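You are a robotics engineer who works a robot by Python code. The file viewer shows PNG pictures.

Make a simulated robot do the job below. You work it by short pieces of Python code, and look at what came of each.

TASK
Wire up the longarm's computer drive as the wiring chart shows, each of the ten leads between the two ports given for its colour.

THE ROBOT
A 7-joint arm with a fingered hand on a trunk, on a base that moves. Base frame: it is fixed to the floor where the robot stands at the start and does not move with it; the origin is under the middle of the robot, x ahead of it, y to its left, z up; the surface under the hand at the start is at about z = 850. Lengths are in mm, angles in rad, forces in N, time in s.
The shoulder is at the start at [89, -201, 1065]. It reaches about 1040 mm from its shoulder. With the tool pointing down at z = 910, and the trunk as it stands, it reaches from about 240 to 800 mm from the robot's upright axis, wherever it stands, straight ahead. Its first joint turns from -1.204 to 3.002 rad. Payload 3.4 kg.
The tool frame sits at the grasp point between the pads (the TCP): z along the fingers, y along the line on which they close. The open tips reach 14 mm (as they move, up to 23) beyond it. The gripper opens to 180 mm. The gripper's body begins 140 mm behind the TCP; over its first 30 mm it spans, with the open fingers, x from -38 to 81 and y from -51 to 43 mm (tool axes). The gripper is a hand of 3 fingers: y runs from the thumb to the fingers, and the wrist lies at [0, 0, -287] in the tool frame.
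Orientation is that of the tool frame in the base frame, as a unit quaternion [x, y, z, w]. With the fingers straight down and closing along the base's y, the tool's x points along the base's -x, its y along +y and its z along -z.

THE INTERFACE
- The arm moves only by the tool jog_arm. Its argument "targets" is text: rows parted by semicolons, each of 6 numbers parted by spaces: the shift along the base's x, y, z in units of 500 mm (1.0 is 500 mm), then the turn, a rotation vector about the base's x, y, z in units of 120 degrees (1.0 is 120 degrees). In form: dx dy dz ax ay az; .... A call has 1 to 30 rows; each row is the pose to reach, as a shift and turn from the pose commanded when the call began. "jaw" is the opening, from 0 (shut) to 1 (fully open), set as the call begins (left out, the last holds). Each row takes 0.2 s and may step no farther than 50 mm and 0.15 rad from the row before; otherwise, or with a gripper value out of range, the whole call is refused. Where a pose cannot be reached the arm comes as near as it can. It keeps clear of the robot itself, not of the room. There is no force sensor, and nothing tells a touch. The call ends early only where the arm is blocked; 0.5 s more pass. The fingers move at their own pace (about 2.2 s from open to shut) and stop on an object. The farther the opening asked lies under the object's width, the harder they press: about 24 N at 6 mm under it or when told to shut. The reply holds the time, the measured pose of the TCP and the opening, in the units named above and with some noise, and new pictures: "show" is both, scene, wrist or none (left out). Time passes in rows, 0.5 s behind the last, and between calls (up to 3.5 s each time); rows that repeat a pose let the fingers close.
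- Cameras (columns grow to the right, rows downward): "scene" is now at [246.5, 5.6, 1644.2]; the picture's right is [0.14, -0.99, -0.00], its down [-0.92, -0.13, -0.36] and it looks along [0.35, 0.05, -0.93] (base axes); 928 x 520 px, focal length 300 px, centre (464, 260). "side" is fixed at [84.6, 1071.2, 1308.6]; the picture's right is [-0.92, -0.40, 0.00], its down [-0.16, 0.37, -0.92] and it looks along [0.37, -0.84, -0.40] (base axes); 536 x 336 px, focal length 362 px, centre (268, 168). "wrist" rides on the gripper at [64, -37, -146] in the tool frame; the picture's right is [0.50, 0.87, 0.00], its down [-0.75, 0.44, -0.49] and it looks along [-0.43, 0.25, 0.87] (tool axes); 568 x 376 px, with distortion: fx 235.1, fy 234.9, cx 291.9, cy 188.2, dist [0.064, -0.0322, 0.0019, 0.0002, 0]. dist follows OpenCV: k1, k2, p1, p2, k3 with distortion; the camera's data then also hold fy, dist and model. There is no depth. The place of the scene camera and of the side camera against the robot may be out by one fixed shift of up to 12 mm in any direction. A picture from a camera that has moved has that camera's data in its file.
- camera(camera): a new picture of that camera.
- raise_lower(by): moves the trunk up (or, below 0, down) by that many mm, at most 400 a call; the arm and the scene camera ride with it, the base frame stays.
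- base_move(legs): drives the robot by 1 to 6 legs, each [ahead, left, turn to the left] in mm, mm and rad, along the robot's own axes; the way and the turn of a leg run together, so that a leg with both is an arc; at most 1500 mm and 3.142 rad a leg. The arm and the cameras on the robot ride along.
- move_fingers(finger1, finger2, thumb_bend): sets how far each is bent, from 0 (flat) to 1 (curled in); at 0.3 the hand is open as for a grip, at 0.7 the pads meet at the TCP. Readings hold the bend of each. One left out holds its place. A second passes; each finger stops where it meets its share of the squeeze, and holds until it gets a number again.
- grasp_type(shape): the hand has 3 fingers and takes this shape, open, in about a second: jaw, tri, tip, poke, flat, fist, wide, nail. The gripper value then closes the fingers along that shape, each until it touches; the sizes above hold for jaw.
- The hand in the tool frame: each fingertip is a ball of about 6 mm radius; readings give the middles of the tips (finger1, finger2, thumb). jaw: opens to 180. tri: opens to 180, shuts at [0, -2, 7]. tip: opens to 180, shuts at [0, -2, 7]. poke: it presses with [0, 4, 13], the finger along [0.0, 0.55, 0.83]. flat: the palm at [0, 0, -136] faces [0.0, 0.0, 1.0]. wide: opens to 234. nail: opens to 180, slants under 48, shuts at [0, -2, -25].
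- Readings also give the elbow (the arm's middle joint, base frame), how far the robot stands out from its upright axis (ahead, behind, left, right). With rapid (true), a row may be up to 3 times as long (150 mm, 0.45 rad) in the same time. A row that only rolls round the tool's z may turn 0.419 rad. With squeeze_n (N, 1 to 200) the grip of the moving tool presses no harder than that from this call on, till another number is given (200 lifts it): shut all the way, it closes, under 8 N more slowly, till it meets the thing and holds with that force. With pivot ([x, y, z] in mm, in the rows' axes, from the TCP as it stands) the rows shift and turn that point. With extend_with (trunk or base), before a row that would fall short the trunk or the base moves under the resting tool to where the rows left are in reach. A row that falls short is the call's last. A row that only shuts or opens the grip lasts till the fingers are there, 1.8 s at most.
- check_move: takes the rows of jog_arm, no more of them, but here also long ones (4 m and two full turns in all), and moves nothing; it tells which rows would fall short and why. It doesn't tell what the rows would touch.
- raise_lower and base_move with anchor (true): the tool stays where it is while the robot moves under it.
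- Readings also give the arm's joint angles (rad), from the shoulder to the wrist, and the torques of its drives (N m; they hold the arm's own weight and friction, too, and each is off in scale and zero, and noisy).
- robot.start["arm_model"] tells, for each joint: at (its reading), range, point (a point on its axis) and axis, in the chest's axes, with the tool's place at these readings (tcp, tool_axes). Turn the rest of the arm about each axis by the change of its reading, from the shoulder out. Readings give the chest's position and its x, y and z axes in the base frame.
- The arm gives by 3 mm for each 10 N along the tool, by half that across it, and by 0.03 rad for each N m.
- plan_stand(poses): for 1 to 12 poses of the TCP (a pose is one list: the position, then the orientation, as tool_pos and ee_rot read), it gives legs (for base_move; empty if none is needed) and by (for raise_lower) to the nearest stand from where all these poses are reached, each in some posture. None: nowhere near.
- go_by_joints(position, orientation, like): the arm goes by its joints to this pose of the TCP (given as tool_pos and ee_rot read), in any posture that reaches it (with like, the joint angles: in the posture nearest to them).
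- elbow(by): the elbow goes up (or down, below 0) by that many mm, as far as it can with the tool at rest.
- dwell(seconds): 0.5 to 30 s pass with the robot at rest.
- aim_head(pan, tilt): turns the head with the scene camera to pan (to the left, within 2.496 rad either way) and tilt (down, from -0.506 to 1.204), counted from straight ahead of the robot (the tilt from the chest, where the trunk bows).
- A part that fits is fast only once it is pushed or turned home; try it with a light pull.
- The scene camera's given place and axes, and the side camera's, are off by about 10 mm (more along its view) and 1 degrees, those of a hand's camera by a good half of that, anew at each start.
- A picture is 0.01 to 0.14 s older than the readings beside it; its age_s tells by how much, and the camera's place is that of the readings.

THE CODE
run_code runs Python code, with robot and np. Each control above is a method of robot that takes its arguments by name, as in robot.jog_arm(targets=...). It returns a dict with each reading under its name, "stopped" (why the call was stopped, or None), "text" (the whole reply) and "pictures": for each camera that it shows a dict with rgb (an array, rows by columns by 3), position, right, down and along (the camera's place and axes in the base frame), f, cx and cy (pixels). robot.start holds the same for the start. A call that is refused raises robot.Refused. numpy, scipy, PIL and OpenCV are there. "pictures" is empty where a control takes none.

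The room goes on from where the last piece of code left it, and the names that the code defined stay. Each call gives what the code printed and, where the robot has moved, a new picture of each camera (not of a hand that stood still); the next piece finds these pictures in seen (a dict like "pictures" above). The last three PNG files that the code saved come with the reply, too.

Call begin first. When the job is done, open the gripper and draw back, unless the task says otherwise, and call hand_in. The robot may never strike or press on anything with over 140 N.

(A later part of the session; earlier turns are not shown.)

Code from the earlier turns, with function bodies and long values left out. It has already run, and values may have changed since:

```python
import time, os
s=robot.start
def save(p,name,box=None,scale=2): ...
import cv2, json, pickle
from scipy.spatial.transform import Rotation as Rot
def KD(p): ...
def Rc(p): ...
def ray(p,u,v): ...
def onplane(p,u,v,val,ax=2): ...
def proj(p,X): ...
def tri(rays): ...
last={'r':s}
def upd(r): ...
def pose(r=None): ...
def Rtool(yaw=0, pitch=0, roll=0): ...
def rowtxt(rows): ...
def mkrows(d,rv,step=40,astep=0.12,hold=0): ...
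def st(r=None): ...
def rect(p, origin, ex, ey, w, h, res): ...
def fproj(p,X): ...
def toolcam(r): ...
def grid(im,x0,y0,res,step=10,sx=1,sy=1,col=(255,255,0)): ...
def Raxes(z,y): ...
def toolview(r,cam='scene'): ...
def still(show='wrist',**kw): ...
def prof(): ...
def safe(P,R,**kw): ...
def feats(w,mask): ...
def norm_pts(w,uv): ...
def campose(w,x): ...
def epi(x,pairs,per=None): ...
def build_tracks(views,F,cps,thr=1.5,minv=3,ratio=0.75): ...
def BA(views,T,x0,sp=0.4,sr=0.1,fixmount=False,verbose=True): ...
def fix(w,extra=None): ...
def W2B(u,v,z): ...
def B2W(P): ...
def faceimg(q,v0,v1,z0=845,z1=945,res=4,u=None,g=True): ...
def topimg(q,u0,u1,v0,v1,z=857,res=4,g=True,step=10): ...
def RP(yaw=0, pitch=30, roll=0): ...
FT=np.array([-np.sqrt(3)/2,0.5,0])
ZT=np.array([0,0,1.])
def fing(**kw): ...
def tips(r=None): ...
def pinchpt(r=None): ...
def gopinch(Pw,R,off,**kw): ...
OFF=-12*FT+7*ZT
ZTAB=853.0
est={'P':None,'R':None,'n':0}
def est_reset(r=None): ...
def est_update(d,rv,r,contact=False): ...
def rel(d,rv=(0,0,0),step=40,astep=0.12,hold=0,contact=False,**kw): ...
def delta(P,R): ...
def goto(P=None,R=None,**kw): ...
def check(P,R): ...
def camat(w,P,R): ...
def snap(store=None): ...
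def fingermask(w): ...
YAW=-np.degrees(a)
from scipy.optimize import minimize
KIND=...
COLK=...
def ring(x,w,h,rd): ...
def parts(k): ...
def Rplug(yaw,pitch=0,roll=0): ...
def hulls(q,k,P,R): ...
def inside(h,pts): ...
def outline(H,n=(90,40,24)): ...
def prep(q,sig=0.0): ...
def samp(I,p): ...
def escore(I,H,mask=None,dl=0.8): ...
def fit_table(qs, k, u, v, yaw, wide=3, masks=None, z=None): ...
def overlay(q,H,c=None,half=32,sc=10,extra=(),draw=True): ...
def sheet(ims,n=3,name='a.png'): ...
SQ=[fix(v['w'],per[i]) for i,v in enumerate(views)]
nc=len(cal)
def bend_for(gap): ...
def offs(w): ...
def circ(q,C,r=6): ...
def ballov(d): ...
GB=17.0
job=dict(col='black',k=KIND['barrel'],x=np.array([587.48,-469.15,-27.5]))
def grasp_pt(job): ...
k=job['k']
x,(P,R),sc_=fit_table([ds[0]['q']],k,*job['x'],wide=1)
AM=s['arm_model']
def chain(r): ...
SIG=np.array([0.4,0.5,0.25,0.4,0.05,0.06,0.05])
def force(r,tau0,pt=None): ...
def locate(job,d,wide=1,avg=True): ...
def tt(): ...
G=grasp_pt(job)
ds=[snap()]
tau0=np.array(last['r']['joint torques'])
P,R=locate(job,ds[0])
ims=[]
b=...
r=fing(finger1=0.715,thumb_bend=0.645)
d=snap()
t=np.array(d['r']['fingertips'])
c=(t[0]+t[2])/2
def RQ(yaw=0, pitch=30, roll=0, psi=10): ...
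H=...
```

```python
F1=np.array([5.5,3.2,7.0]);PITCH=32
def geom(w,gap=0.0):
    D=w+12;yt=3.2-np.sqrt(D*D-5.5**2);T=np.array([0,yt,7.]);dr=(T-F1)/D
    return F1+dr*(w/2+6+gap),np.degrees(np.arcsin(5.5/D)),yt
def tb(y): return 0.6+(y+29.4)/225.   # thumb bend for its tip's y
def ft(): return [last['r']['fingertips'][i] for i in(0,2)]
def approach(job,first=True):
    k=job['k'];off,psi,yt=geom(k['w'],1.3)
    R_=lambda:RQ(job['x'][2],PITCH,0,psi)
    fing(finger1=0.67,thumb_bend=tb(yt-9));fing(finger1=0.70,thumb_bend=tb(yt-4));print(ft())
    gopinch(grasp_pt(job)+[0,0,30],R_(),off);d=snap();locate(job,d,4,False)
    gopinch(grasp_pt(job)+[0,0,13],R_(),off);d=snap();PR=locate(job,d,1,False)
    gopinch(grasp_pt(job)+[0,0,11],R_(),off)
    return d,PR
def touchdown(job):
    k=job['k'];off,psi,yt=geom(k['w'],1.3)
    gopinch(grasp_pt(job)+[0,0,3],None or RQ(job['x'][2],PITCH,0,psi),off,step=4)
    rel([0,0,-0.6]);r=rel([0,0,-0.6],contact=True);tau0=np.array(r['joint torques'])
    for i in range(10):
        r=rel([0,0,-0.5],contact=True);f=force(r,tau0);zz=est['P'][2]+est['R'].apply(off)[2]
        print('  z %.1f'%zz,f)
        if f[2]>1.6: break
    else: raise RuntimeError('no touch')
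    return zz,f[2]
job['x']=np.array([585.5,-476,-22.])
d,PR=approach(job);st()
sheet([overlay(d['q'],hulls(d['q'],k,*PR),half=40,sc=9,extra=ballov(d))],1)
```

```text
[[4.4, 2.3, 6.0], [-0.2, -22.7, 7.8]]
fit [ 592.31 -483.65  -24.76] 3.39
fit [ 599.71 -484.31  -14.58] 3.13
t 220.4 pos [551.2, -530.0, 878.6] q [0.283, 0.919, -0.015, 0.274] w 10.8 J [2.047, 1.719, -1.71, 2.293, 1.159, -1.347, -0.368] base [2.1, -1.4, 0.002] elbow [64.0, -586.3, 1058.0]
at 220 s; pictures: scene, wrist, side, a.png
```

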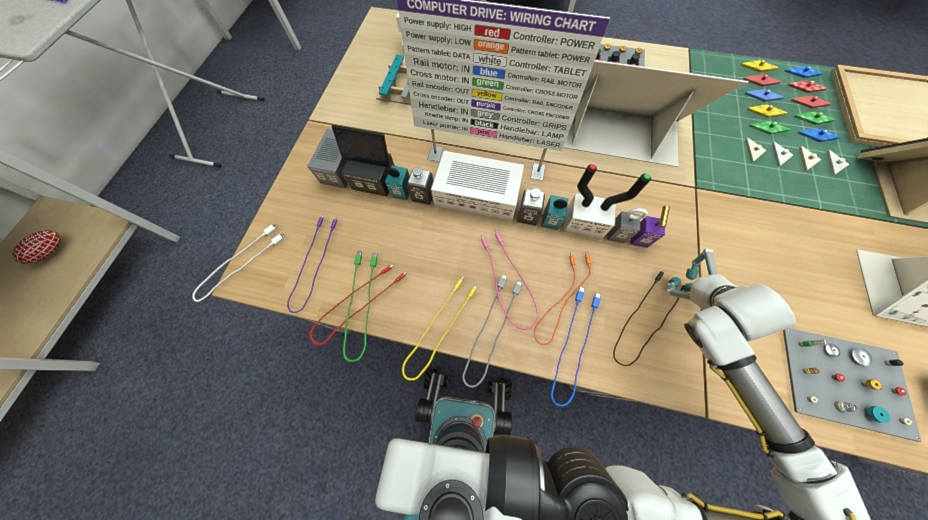

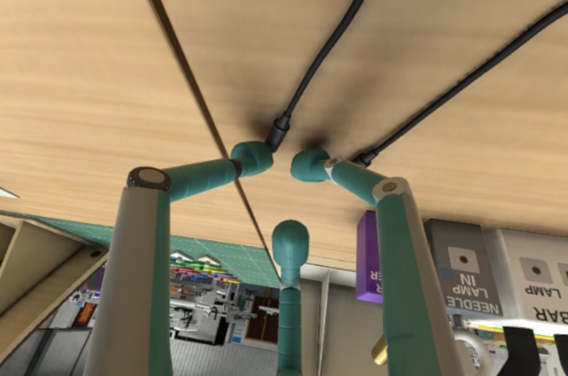

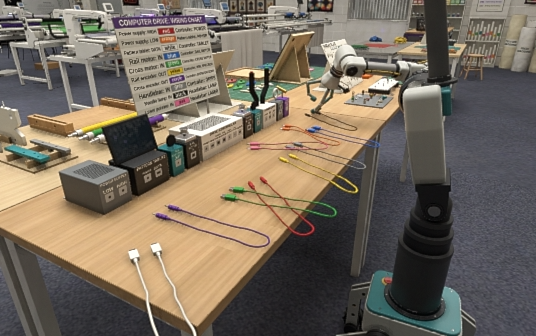

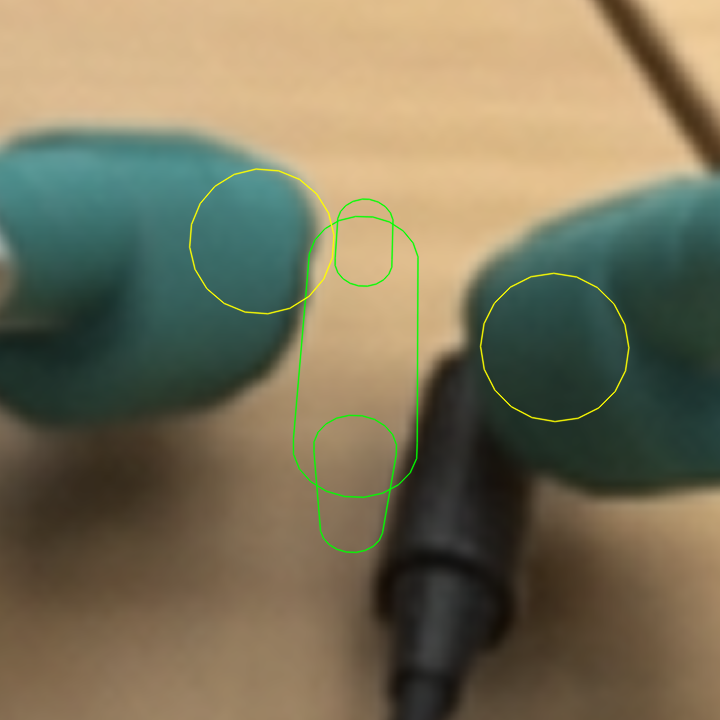

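```python
def lch(rgb):
    lab=cv2.cvtColor(rgb.astype(np.float32)/255,cv2.COLOR_RGB2Lab)
    return lab[...,0],np.hypot(lab[...,1],lab[...,2]),np.degrees(np.arctan2(lab[...,2],lab[...,1]))
def sg(x): return 1/(1+np.exp(-np.clip(x,-30,30)))
def hd(h,h0): return abs((h-h0+180)%360-180)
def colmap(rgb,col):
    L,C,h=lch(rgb)
    if col=='black': return sg((42-L)/3)*sg((7-C)/1.5)
    if col=='grey': return sg((L-22)/3)*sg((72-L)/3)*sg((9-C)/1.5)
    if col=='white': return sg((L-55)/3)*sg((12-C)/1.5)
    if col=='teal': return sg((40-hd(h,185))/4)*sg((C-6)/1)*sg((34-C)/2)
    h0,dh,c0=dict(orange=(52,13,40),yellow=(92,11,38),red=(30,15,36),pink=(0,25,24),purple=(312,18,22),green=(138,16,33),blue=(278,20,18))[col]
    m=sg((dh-hd(h,h0))/2)*sg((C-c0)/2.5)
    return m
def up4(m): return cv2.resize(m.astype(np.float32),None,fx=4,fy=4,interpolation=cv2.INTER_LINEAR)
def tealmask(q): return up4(cv2.dilate(cv2.morphologyEx((colmap(q['rgb'],'teal')>.5).astype(np.uint8),cv2.MORPH_OPEN,np.ones((3,3))),np.ones((3,3))))
def rscore(Cm,H,mask):
    p,n,w=outline(H);c=H[0].mean(0);nb=90
    sel=np.r_[np.ones(90),np.zeros(40),np.ones(24)]
    pin=p-n*1.2;pout=p+n*1.5;pc=(p[:nb]+c)/2
    vi=w*sel*(1-samp(mask,pin));vo=w*sel*(1-samp(mask,pout));vc=w[:nb]*(1-samp(mask,pc))
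    return ((samp(Cm,pin)-0.4)*vi).sum()/w.sum()+((samp(Cm,pc)-0.4)*vc).sum()/w.sum()-(samp(Cm,pout)*vo).sum()/w.sum()
def fit_plug(qs,col,u,v,yaw,wide=3,wyaw=10,z=None):
    k=KIND[COLK[col]];z=ZTAB+k['h']/2 if z is None else z
    def PR(x):
        R=Rplug(x[2]*3);return W2B(x[0],x[1],z)+R.apply([k['L']/2,0,0]),R
    masks=[tealmask(q) for q in qs];Cs=[up4(colmap(q['rgb'],col)) for q in qs];Is=[prep(q) for q in qs]
    def fr(x): return -sum(rscore(C,hulls(q,k,*PR(x)),m) for q,C,m in zip(qs,Cs,masks))
    def fe(x): return -sum(escore(I,hulls(q,k,*PR(x)),m,0.7) for q,I,m in zip(qs,Is,masks))+fr(x)*1.0
    x0=np.array([u,v,yaw/3.]);n=int(wide/3.5)*2+3;ny=int(wyaw/15)*2+1
    c=[x0+[a,b,g] for a in np.linspace(-wide,wide,n) for b in np.linspace(-wide,wide,n) for g in (np.linspace(-wyaw,wyaw,ny)/3 if ny>1 else [0])]
    x=min(c,key=fr)
    x=minimize(fr,x,method='Nelder-Mead',options=dict(initial_simplex=x+np.vstack([np.zeros(3),np.eye(3)*2]),xatol=.1,fatol=1e-3)).x
    r_=minimize(fe,x,method='Nelder-Mead',options=dict(initial_simplex=x+np.vstack([np.zeros(3),np.eye(3)*0.5]),xatol=.03,fatol=1e-4));x=r_.x
    return np.array([x[0],x[1],x[2]*3]),PR(x),-fr(x)/len(qs)
def locate(job,d,wide=1,avg=True,wyaw=10):
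    x,PR,sc_=fit_plug([d['q']],job['col'],*job['x'],wide=wide,wyaw=wyaw);print('fit',x,round(float(sc_),2))
    if sc_<0.25:
        sheet([overlay(d['q'],hulls(d['q'],job['k'],*PR),half=60,sc=6)],1);raise RuntimeError('poor fit')
    job['x']=(job['x']+x)/2 if avg else x
    return PR
ims=[]
for col,q,g in [('yellow',SQ[nc+2],(460,104,-10)),('grey',SQ[nc+3],(490,-19,-0)),('blue',SQ[nc+4],(508,-220,-18)),('orange',SQ[nc+5],(608,-190,5)),('black',d['q'],(585,-480,-22)),('pink',SQ[8],(606,52,20))]:
    t0=time.time();x,(P,R),sc_=fit_plug([q],col,*g,wide=8,wyaw=15);print(col,x,sc_,time.time()-t0)
    ims.append(overlay(q,hulls(q,KIND[COLK[col]],P,R),half=32,sc=8))
    if col=='black': job['x']=x
sheet(ims)
```

```text
yellow [462.43 100.02 -17.98] 0.7362321596062172 0.5584864616394043
grey [493.06 -14.9  -10.76] 0.6844906124071011 0.5859882831573486
blue [ 501.59 -224.41   -8.36] 0.7183500195821676 0.5514481067657471
orange [ 602.46 -194.86   16.47] 0.8711220418084366 0.6093814373016357
black [ 580.34 -488.83  -23.03] 0.5165311493989788 0.8414351940155029
pink [600.05  55.36  32.46] 0.8016613711509432 0.7455670833587646
at 220 s; pictures: a.png
```

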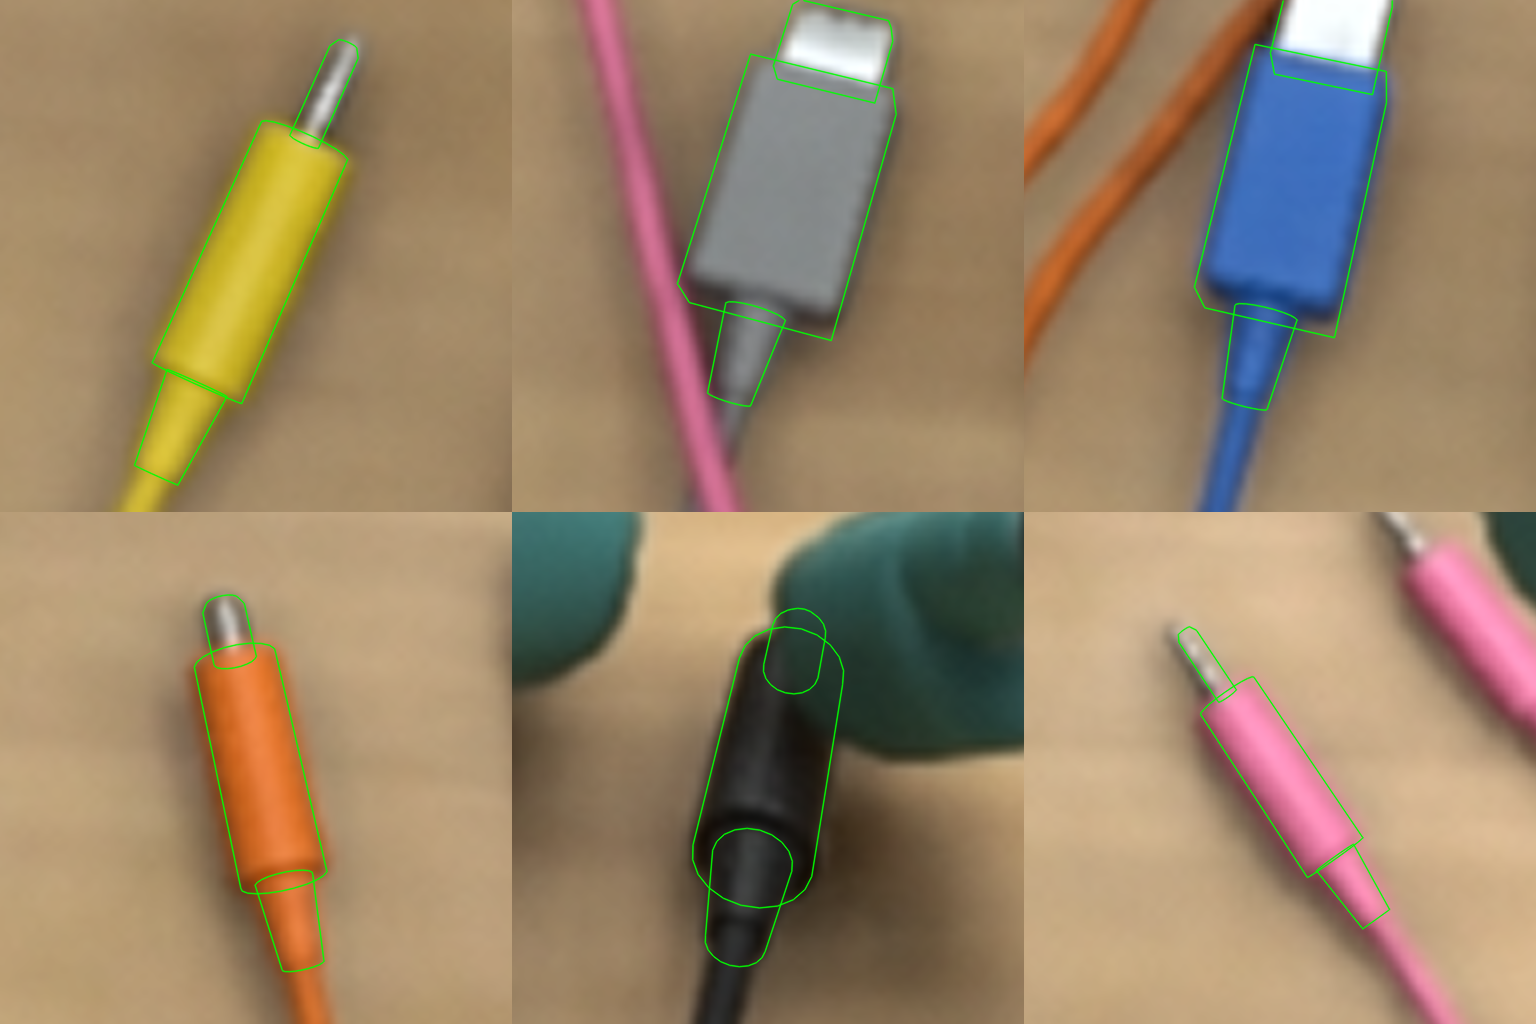

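```python
rel([0,0,15])
d,PR=approach(job)
zz,fz=touchdown(job)
rel([0,0,0.6],contact=True)
ds=[snap()];P,R=locate(job,ds[0],avg=False);H=hulls(ds[0]['q'],k,P,R)
r=fing(thumb_bend=0.70);print(ft());ds.append(snap());print(ft())
rel([0,0,8],step=4,contact=True);ds.append(snap());print(ft())
rel([0,0,25],step=8);ds.append(snap());print(ft())
upd(robot.dwell(seconds=5));ds.append(snap());print(ft())
sheet([overlay(d['q'],H,c=(283,163),half=30,sc=8) for d in ds],3)
```

```text
[[4.8, 2.7, 6.9], [0.9, -22.0, 6.5]]
fit [ 580.88 -489.44  -24.3 ] 0.76
fit [ 581.27 -489.27  -24.1 ] 0.72
  z 860.1 [-0.08  0.12  0.08]
  z 859.6 [ 0.6  -0.25 -0.23]
  z 859.1 [-0.29  0.25  0.33]
  z 858.6 [ 0.3  -0.05 -0.16]
  z 858.1 [ 0.4  -0.74  3.61]
fit [ 582.04 -488.86  -24.14] 0.75
[[5.6, 2.8, 7.2], [-0.2, -17.6, 10.2]]
[[5.7, 2.5, 9.6], [-0.2, -17.6, 10.2]]
[[6.0, 3.5, 7.1], [0.3, -15.2, 10.5]]
[[6.0, 3.5, 7.1], [0.3, -15.2, 10.5]]
[[6.0, 3.5, 7.1], [0.3, -15.2, 10.5]]
at 244 s; pictures: scene, wrist, side, a.png
```

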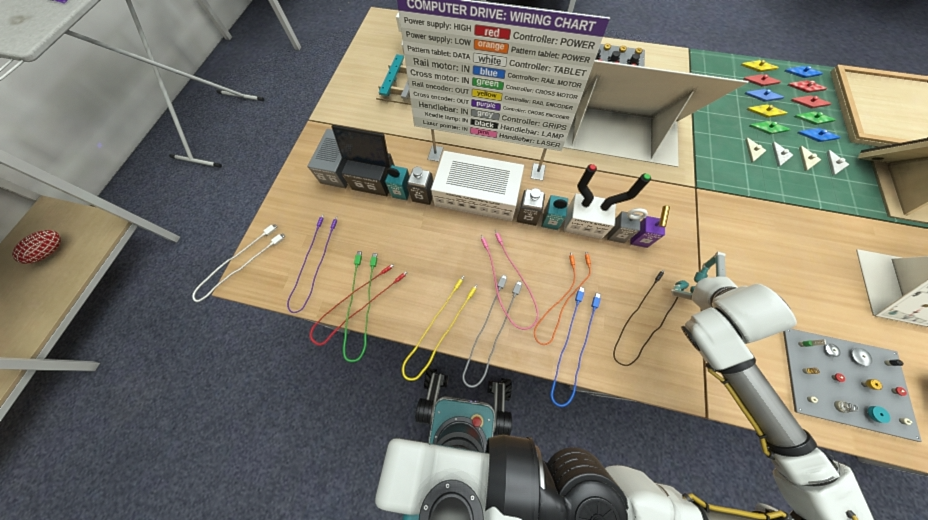

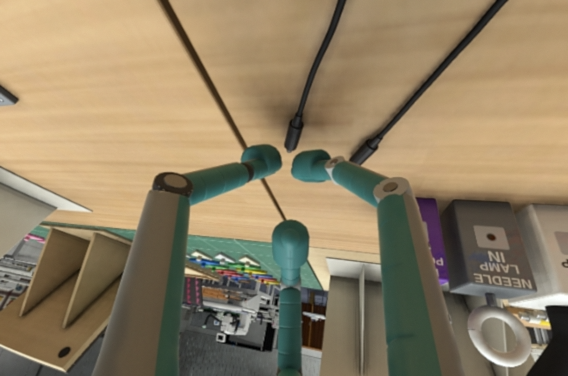

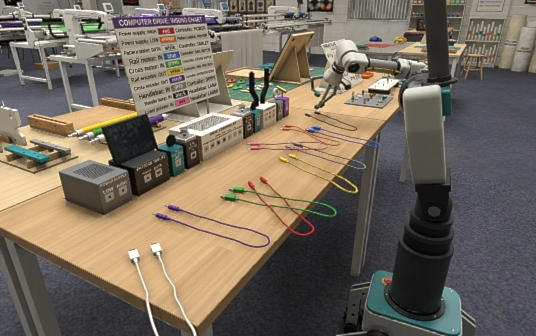

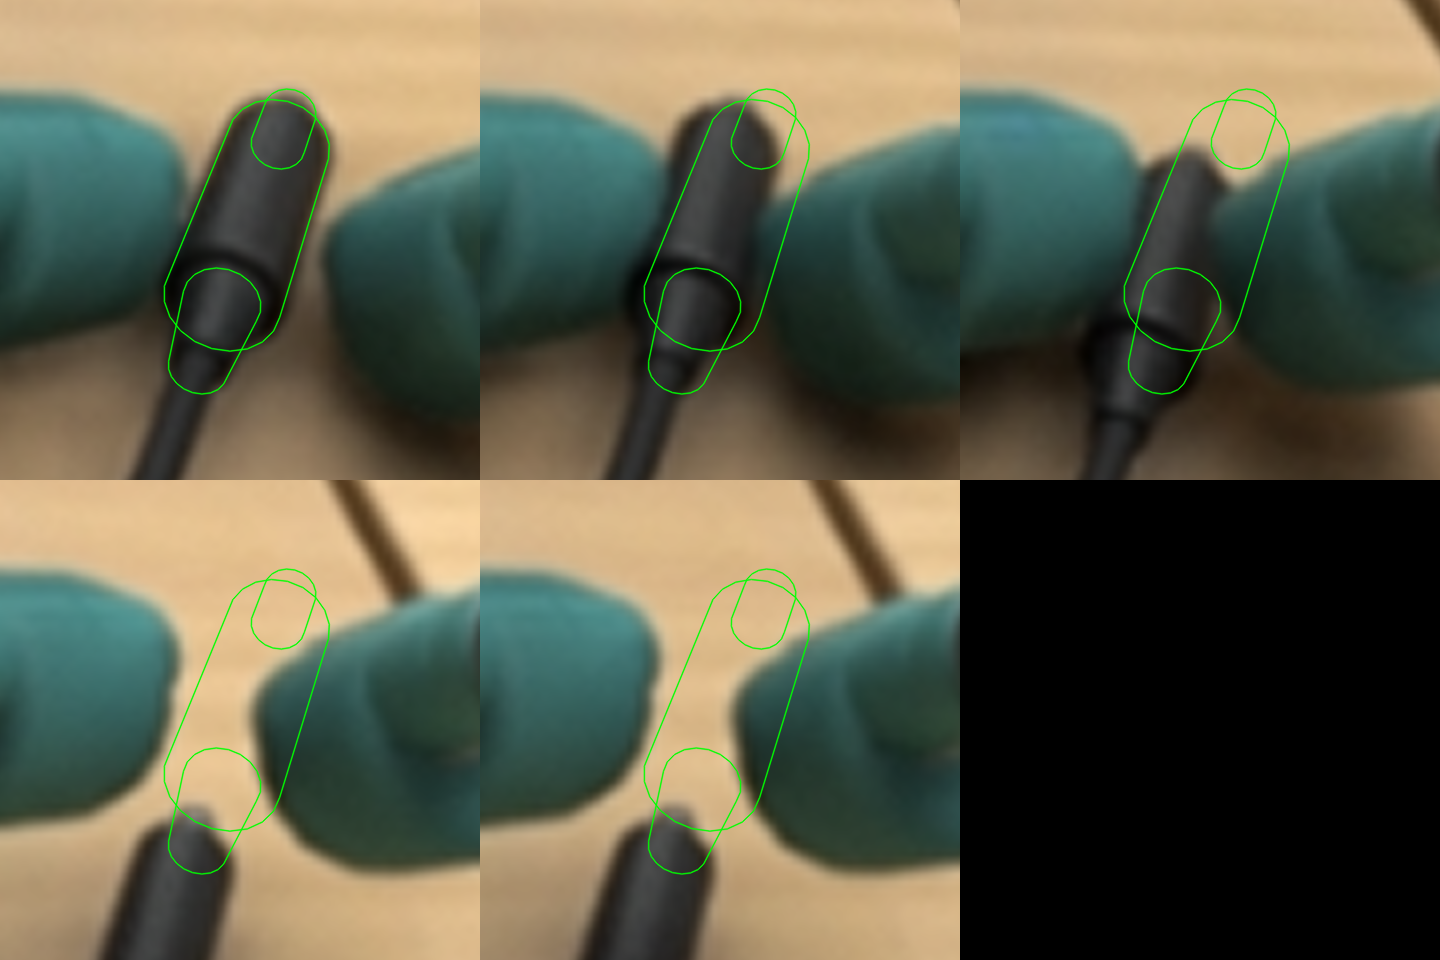

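```python
d,PR=approach(job)
zz,fz=touchdown(job)
rel([0,0,0.8],contact=True)
ds=[snap()];P,R=locate(job,ds[0],avg=False);H=hulls(ds[0]['q'],k,P,R)
tau0=np.array(last['r']['joint torques'])
r=fing(thumb_bend=0.76,finger1=0.76);print(ft(),r['bend']);ds.append(snap());print(ft(),last['r']['bend'],force(last['r'],tau0))
for dz in (2,3,5,20):
    rel([0,0,dz],step=4,contact=True);ds.append(snap());print(ft(),last['r']['bend'],force(last['r'],tau0))
sheet([overlay(d['q'],H,c=(283,163),half=30,sc=8) for d in ds],3)
```

```text
[[6.3, 2.9, 7.2], [0.2, -21.5, 7.4]]
fit [ 584.29 -486.37  -21.21] 0.77
fit [ 583.98 -486.    -21.04] 0.74
  z 860.3 [-0.14 -0.08  0.12]
  z 859.8 [ 0.21 -0.18 -0.3 ]
  z 859.3 [-0.61  0.15  0.62]
  z 858.8 [-0.04 -0.05  0.04]
  z 858.3 [ 0.88 -0.27  0.51]
  z 857.8 [ 2.48 -1.41  0.17]
  z 857.3 [ 2.67 -1.76  0.56]
  z 856.8 [ 1.01 -0.72  1.49]
  z 856.3 [ 0.12 -1.1   4.48]
fit [ 582.22 -484.28  -21.44] 0.72
[[-10.5, -2.6, -1.2], [0.0, -4.2, 4.9]] [0.76, 0.74, 0.68]
[[-10.5, -2.6, -1.2], [0.0, -4.2, 4.9]] [0.76, 0.74, 0.68] [ 1.22  1.7  -4.22]
[[-10.5, -2.6, -1.2], [0.0, -4.2, 4.9]] [0.76, 0.74, 0.68] [ 0.94  1.63 -3.9 ]
[[-10.5, -2.6, -1.2], [0.0, -4.2, 4.9]] [0.76, 0.74, 0.68] [ 1.01  1.78 -4.13]
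[[-10.5, -2.6, -1.2], [0.0, -4.2, 4.9]] [0.76, 0.74, 0.68] [ 0.42  2.14 -3.24]
[[-10.5, -2.6, -1.2], [0.0, -4.2, 4.9]] [0.76, 0.74, 0.68] [ 0.77  1.84 -3.56]
at 264 s; pictures: scene, wrist, side, a.png
```

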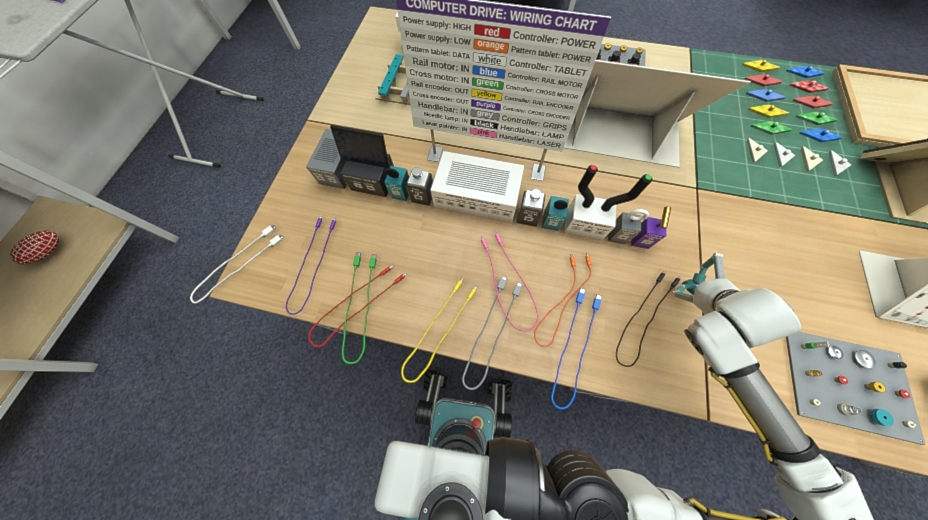

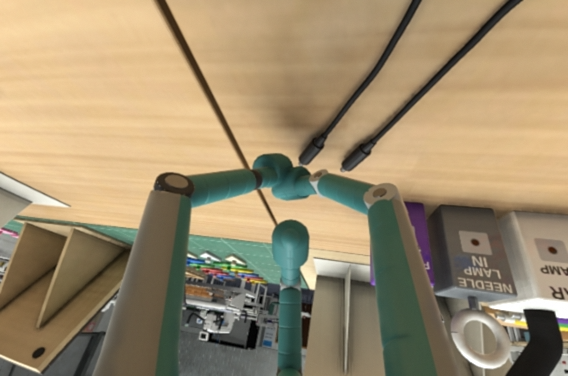

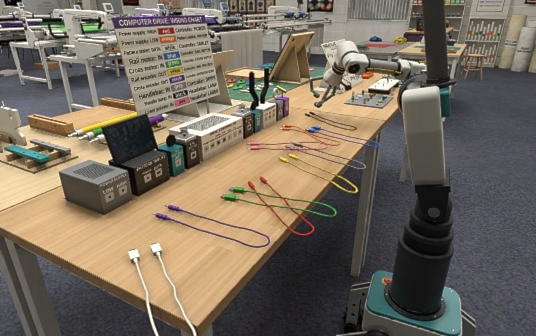

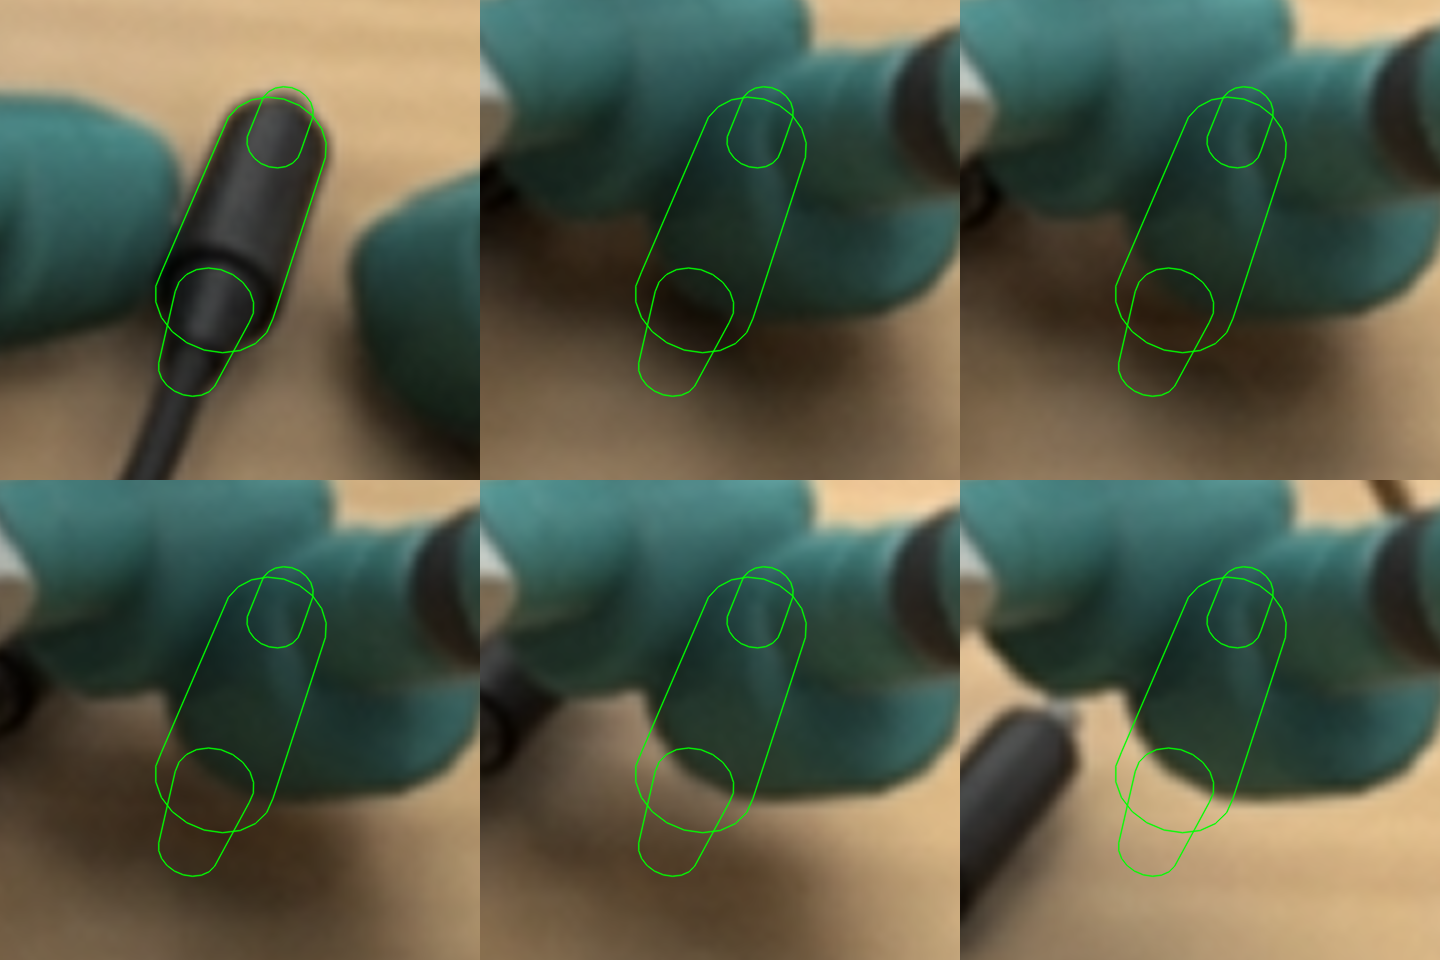

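```python
rel([0,0,15])
fing(finger1=0.62,thumb_bend=0.62);fing(finger1=0.66,thumb_bend=0.62)
r=fing(finger1=0.70,thumb_bend=0.66);print(ft())
for b in (0.68,0.69,0.70,0.71,0.72):
    r=fing(thumb_bend=b);print(b,ft(),r['bend']);
r=fing(finger1=0.71,thumb_bend=0.72);print('both',ft(),r['bend']);r=still('none');print(ft())
fing(finger1=0.62,thumb_bend=0.62);print(ft());fing(finger1=0.62,thumb_bend=0.62);print(ft())
gopinch(W2B(555,-462,895),RP(-20,0),OFF);d=snap()
save(topimg(d['q'],520,640,-520,-400,z=858.2,res=6),'a.png',None,1)
```

```text
[[6.0, 3.5, 8.3], [-0.1, -15.5, 6.8]]
0.68 [[6.0, 3.5, 8.3], [0.2, -10.7, 7.0]] [0.7, 0.74, 0.68]
0.69 [[6.0, 3.5, 8.3], [-1.1, -8.9, 7.2]] [0.7, 0.74, 0.69]
0.7 [[5.9, 3.0, 7.9], [-0.5, -7.0, 6.7]] [0.7, 0.74, 0.7]
0.71 [[5.9, 3.8, 8.1], [0.7, -5.4, 6.9]] [0.7, 0.74, 0.7]
0.72 [[6.1, 4.5, 7.8], [1.1, -3.8, 5.9]] [0.69, 0.74, 0.71]
both [[5.5, 5.6, 6.9], [1.1, -3.8, 5.9]] [0.7, 0.74, 0.71]
[[5.5, 5.6, 6.9], [1.1, -3.8, 5.9]]
[[20.8, 12.1, 8.2], [0.8, -24.6, 7.1]]
[[20.8, 12.1, 8.2], [0.8, -24.6, 7.1]]
at 277 s; pictures: scene, wrist, side, a.png
```

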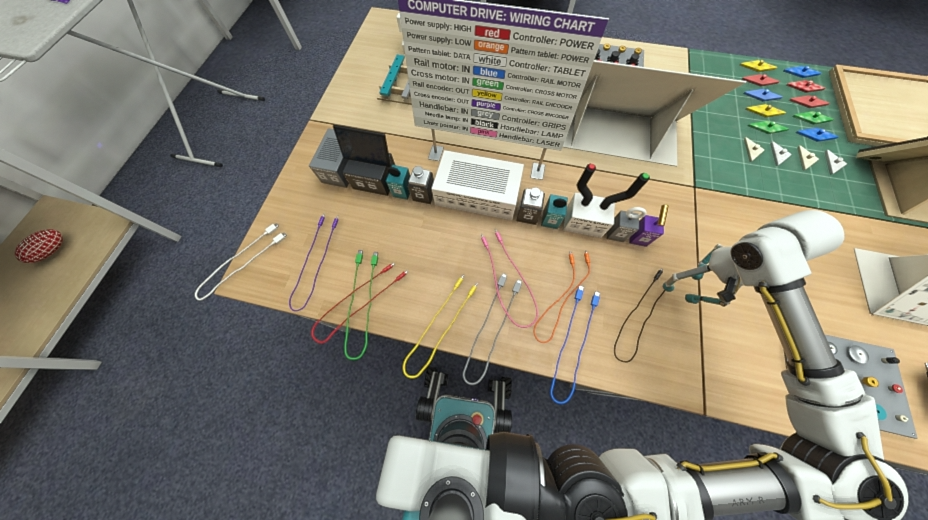

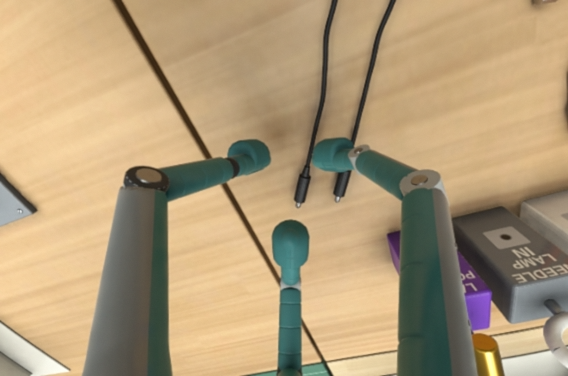

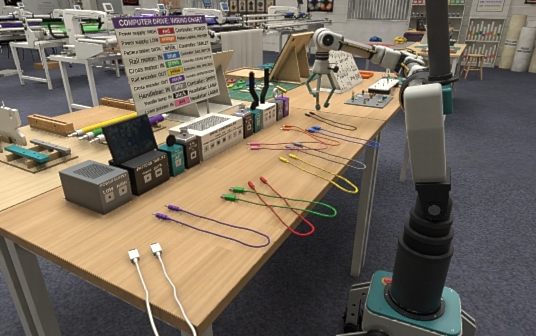

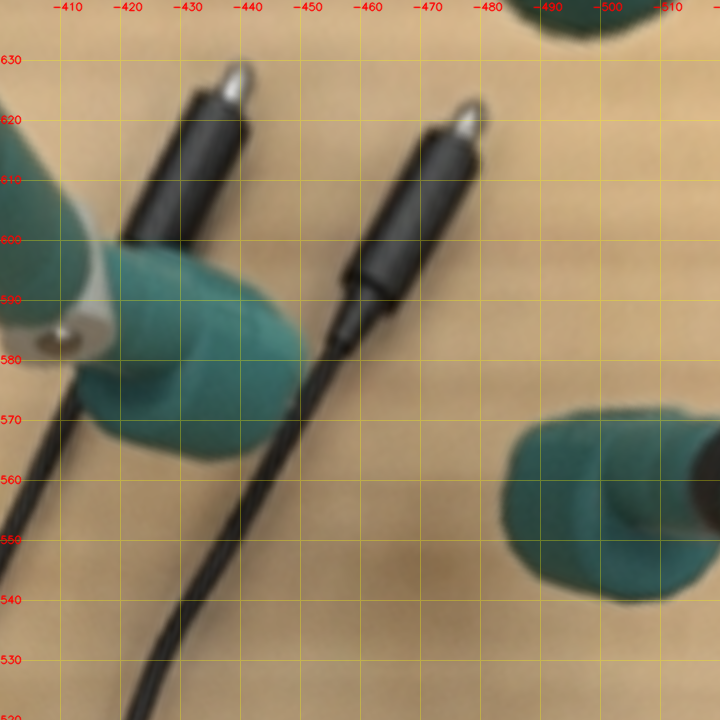

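```python
job['x']=np.array([603,-468,-31.]);locate(job,d,3,False)
rel([0,0,20])
r=upd(robot.grasp_type(shape='nail'));r=still('none',jaw=0.115);print(r['width'],r['fingertips'])
t=np.array(r['fingertips']);offn=((t[0]+t[1])/2+t[2])/2;offn=np.array([0,-4.0,-25.]);
x=job['x'];G=W2B(x[0],x[1],ZTAB+6);Rn=RQ(x[2],0,0,0)
gopinch(G+[0,0,25],Rn,offn);d=snap();locate(job,d,2,False)
x=job['x'];G=W2B(x[0],x[1],ZTAB+6);Rn=RQ(x[2],0,0,0)
gopinch(G+[0,0,9],Rn,offn,step=5)
r=rel([0,0,-1]);r=rel([0,0,-1]);tau0=np.array(r['joint torques'])
for i in range(12):
    r=rel([0,0,-0.8],contact=True);f=force(r,tau0,est['P']+est['R'].apply(offn));print(round((est['P']+est['R'].apply(offn))[2],1),f,np.array(r['joint torques'])-tau0)
    if f[2]>2.5: break
ds=[snap()];print(last['r']['fingertips'])
P,R=locate(job,ds[0]);H=hulls(ds[0]['q'],k,P,R)
sheet([overlay(d['q'],H,half=45,sc=8) for d in ds],1)
```

```text
fit [ 602.63 -468.32  -30.2 ] 0.69
21.4 [[13.6, 8.1, -25.5], [-14.0, 7.6, -24.9], [0.2, -15.6, -25.2]]
fit [ 602.94 -467.87  -30.05] 0.67
865.6 [ 0.07 -0.09 -0.16] [-0.05  0.24  0.12  0.07  0.02  0.    0.02]
864.8 [ 0.07 -0.08 -0.32] [-0.04  0.24  0.19  0.38  0.    0.    0.01]
864.0 [ 0.1  -0.11 -0.25] [-0.18  0.37  0.22  0.25  0.02  0.    0.07]
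863.2 [ 0.05 -0.05 -0.26] [-0.12  0.28  0.22  0.05  0.    0.   -0.03]
862.4 [-0.05 -0.07 -0.28] [ 0.03  0.37  0.19  0.22 -0.01  0.03  0.05]
861.6 [ 0.14 -0.07 -0.44] [-0.06  0.57  0.31 -0.06  0.01 -0.01 -0.02]
860.8 [ 0.27 -0.16 -0.64] [ 0.02 -0.44  0.33 -0.46  0.03 -0.05 -0.01]
860.0 [ 0.01 -0.   -0.27] [ 0.07  0.09  0.13  0.13 -0.02  0.   -0.01]
859.2 [ 0.04 -0.15 -0.44] [0.12 0.35 0.23 0.23 0.01 0.02 0.  ]
858.4 [ 0.17 -0.15 -0.54] [ 0.01  0.45  0.31  0.15  0.02 -0.01  0.02]
857.6 [ 0.14 -0.2   0.22] [-0.32  0.63  0.    0.39  0.08  0.01  0.1 ]
856.8 [ 0.39 -0.6   0.36] [-0.61  0.28  0.06 -0.31  0.23  0.   -0.02]
[[13.6, 8.1, -25.5], [-15.9, 8.7, -25.1], [0.2, -15.6, -25.2]]
fit [ 602.47 -466.86  -29.97] 0.67
at 291 s; pictures: scene, wrist, side, a.png
```

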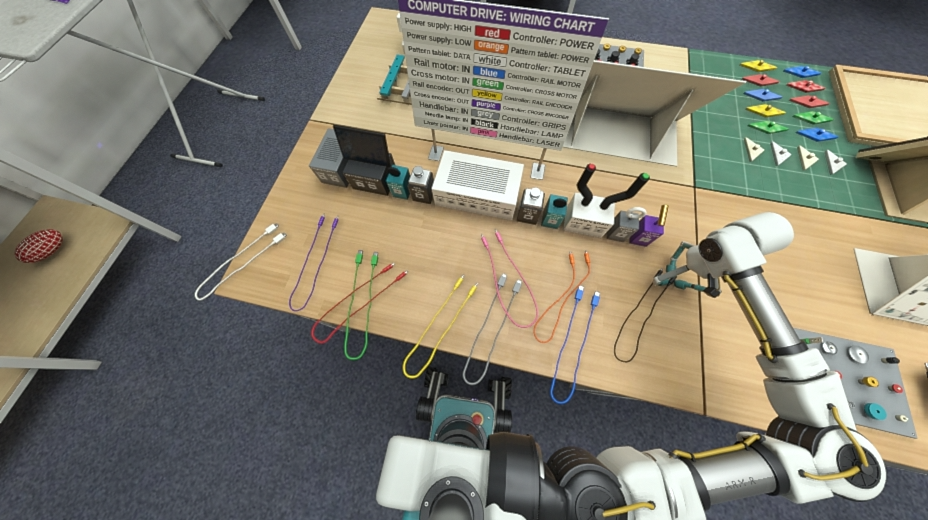

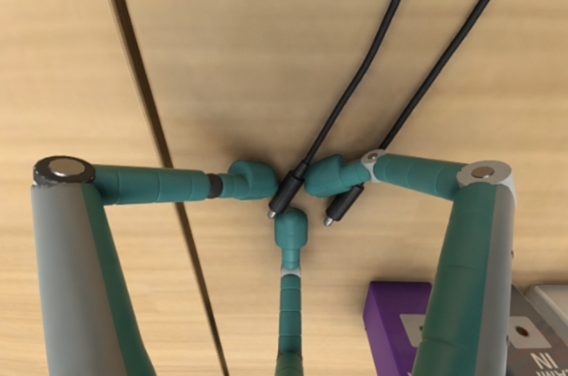

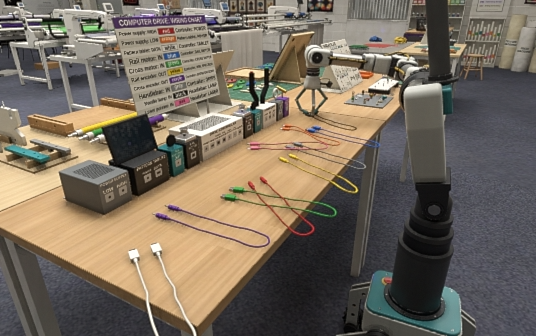

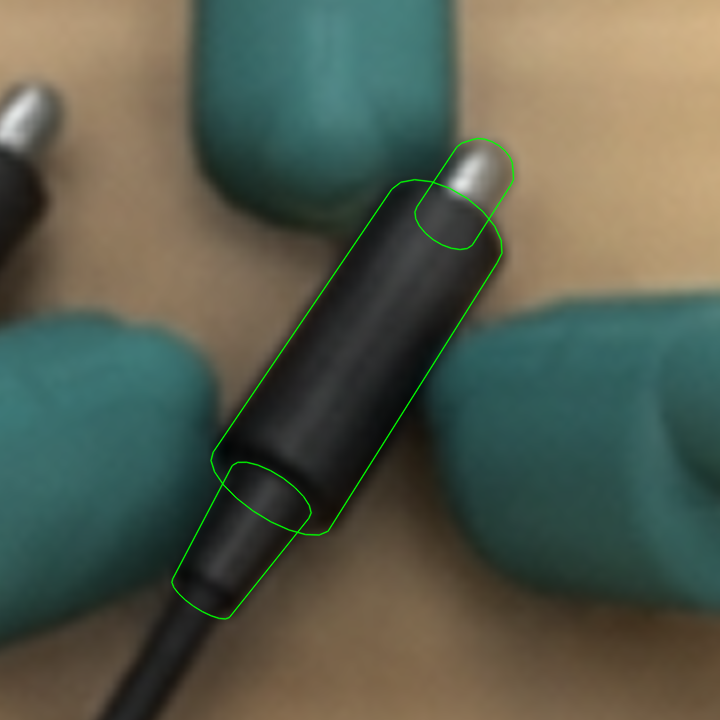

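```python
r=still('none',jaw=0,squeeze_n=5);print(r['width'],r['fingertips']);ds=[snap()];print(last['r']['width'],last['r']['fingertips'])
for dz in (4,6,16):
    rel([0,0,dz],step=8,contact=True);ds.append(snap());print(last['r']['width'],last['r']['fingertips'])
for sq in (12,24):
    r=still('none',jaw=0,squeeze_n=sq);ds.append(snap());print(last['r']['width'],last['r']['fingertips'])
sheet([overlay(d['q'],H,half=40,sc=6) for d in ds],3)
```

```text
14.9 [[10.3, 6.4, -26.6], [-9.8, 6.6, -25.6], [-0.3, -13.9, -26.5]]
14.8 [[10.3, 6.4, -26.6], [-9.8, 6.6, -25.6], [0.3, -13.8, -24.8]]
14.3 [[9.6, 5.6, -26.4], [-9.9, 7.2, -25.3], [0.3, -13.8, -24.8]]
14.3 [[9.6, 5.6, -26.4], [-9.9, 7.2, -25.3], [0.3, -13.8, -24.8]]
14.3 [[9.6, 5.6, -26.4], [-9.9, 7.2, -25.3], [0.3, -13.8, -24.8]]
14.0 [[8.8, 6.2, -26.4], [-9.2, 6.1, -26.1], [0.2, -13.5, -26.6]]
12.2 [[5.8, 6.2, -27.4], [-4.7, 6.2, -27.6], [0.1, -11.9, -27.3]]
at 298 s; pictures: scene, wrist, side, a.png
```

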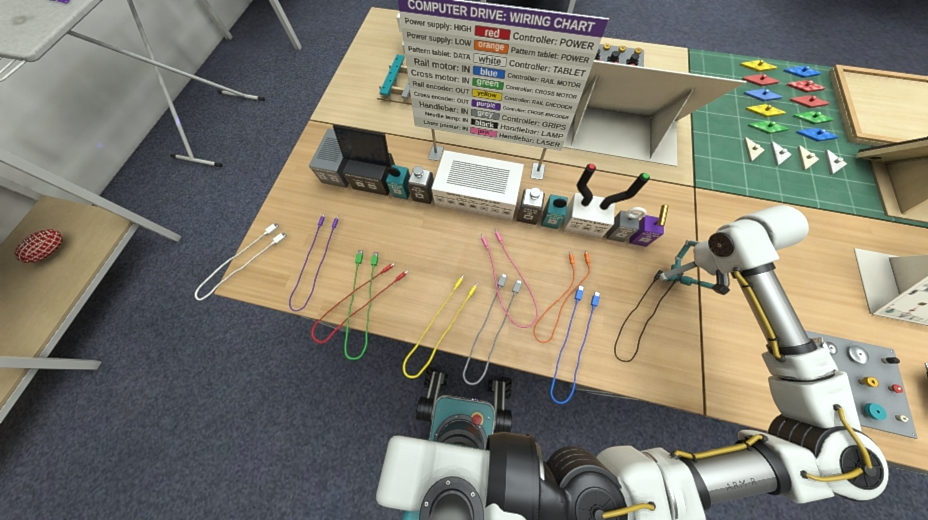

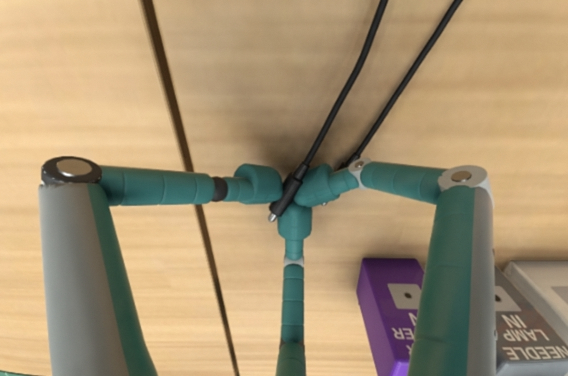

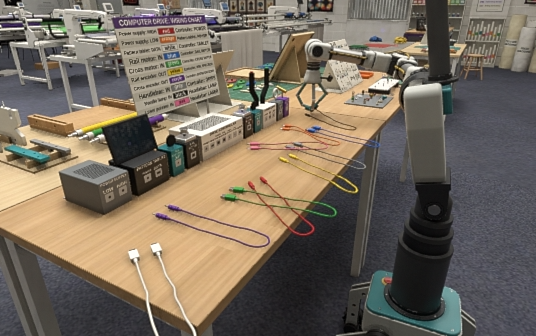

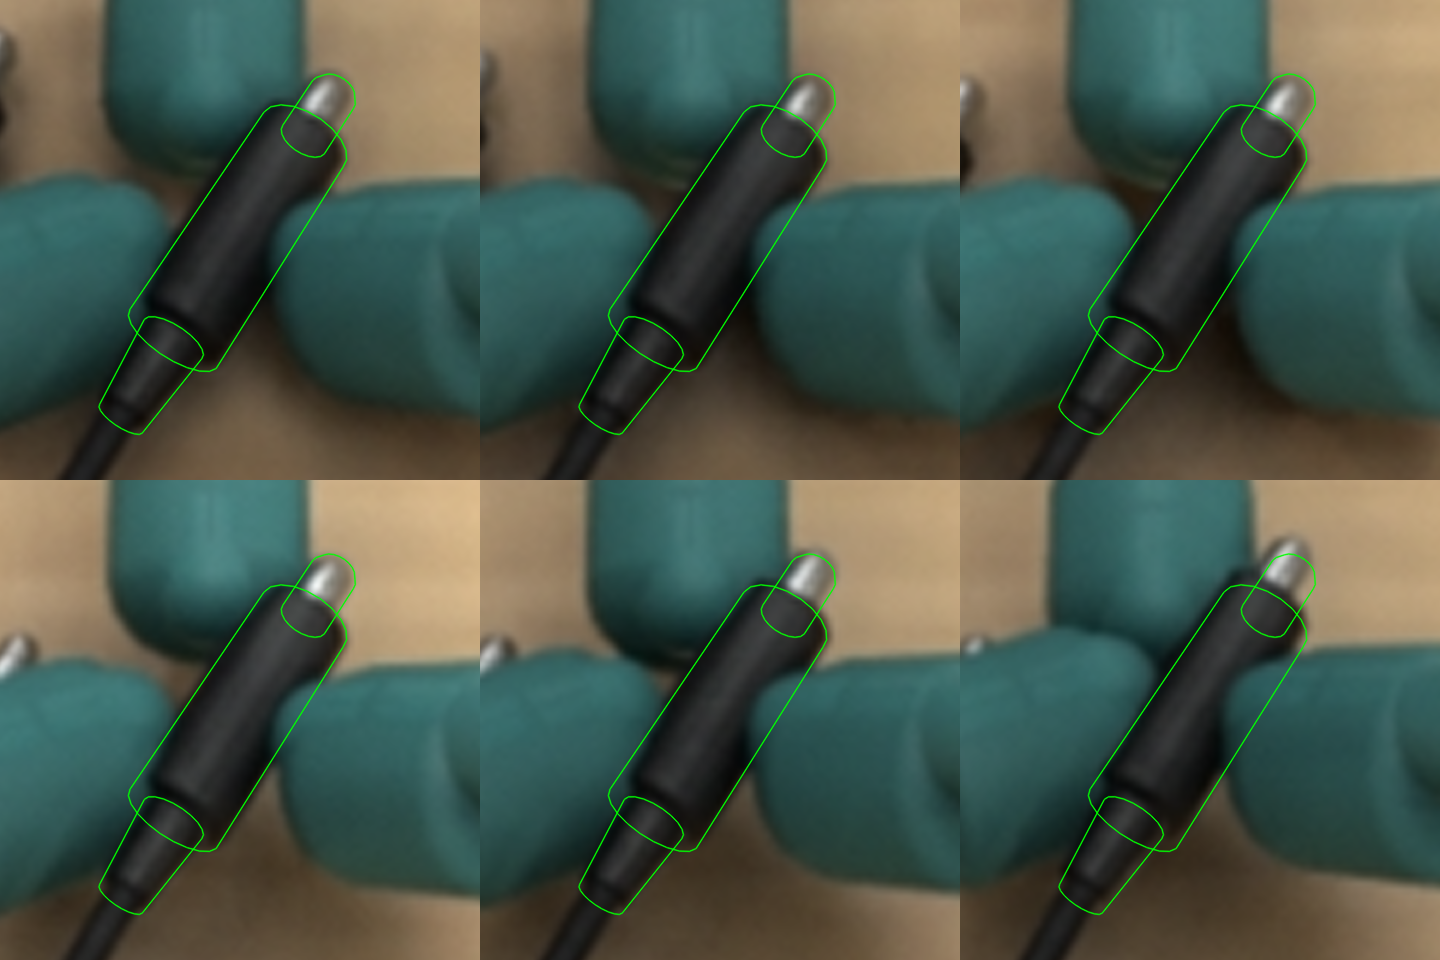

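```python
rel([0,0,-23.5],step=6,contact=True)
r=still('none',jaw=0.13,squeeze_n=200);rel([0,0,35],step=10)
def tuck():
    upd(robot.grasp_type(shape='poke'));fing(finger1=0.62,thumb_bend=0.62);upd(robot.dwell(seconds=1));fing(finger1=0.62,thumb_bend=0.62);print(last['r']['fingertips'])
tuck()
BR=5.2
def bsym(sep): return 0.7-(sep/2-6.1)/190
def offsym(w): return -(w/2+BR)/np.sqrt(3)*FT+7*ZT
def gpt(job,h):
    k=job['k'];x=job['x'];return W2B(x[0],x[1],ZTAB+h)+Rplug(x[2]).apply([k['L']/2-GB,0,0])
def inhand(d,job,P0,R0):
    # plug pose in the tool frame -> outline in this picture
    return hulls(d['q'],job['k'],d['P']+d['R'].apply(P0),d['R']*R0)
def approach_sym(job,pitch=30):
    k=job['k'];off=offsym(k['w']);R_=lambda:RP(job['x'][2],pitch)
    b=bsym(k['w']+2*BR+12);fing(finger1=b,thumb_bend=b)
    gopinch(gpt(job,36),R_(),off);d=snap();locate(job,d,6,False)
    gopinch(gpt(job,19),R_(),off);d=snap();PR=locate(job,d,1,False)
    b=bsym(k['w']+2*BR+5);fing(finger1=b,thumb_bend=b)
    gopinch(gpt(job,9),R_(),off,step=5);d=snap();PR=locate(job,d,1)
    return d,PR
d,PR=approach_sym(job)
b=bsym(k['w']+2*BR+1.5);fing(finger1=b,thumb_bend=b);print(b,tt())
gopinch(gpt(job,5.9),RP(job['x'][2],30),offsym(k['w']),step=2,contact=True)
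ds=[snap()];P,R=locate(job,ds[0]);H=hulls(ds[0]['q'],k,P,R)
for sep in (18.5,16.5):
    b=bsym(sep);r=fing(finger1=b,thumb_bend=b);ds.append(snap());print(b,tt())
for dz in (3,6,16):
    rel([0,0,dz],step=4,contact=True);ds.append(snap());print(tt())
sheet([overlay(d['q'],H,c=(291,160),half=30,sc=8) for d in ds],3)
```

```text
[[21.5, 12.1, 7.2], [-13.9, 8.5, -46.0], [0.1, -24.6, 7.7]]
fit [ 569.38 -426.05 -112.19] -0.63
Traceback (most recent call last):
  File "code38", line 23, in <module>
    d,PR=approach_sym(job)
         ~~~~~~~~~~~~^^^^^
  File "code38", line 18, in approach_sym
    gopinch(gpt(job,36),R_(),off);d=snap();locate(job,d,6,False)
                                           ~~~~~~^^^^^^^^^^^^^^^
  File "code32", line 40, in locate
    sheet([overlay(d['q'],hulls(d['q'],job['k'],*PR),half=60,sc=6)],1);raise RuntimeError('poor fit')
                                                                       ^^^^^^^^^^^^^^^^^^^^^^^^^^^^^^
RuntimeError: poor fit
at 310 s; pictures: scene, wrist, side, a.png
```

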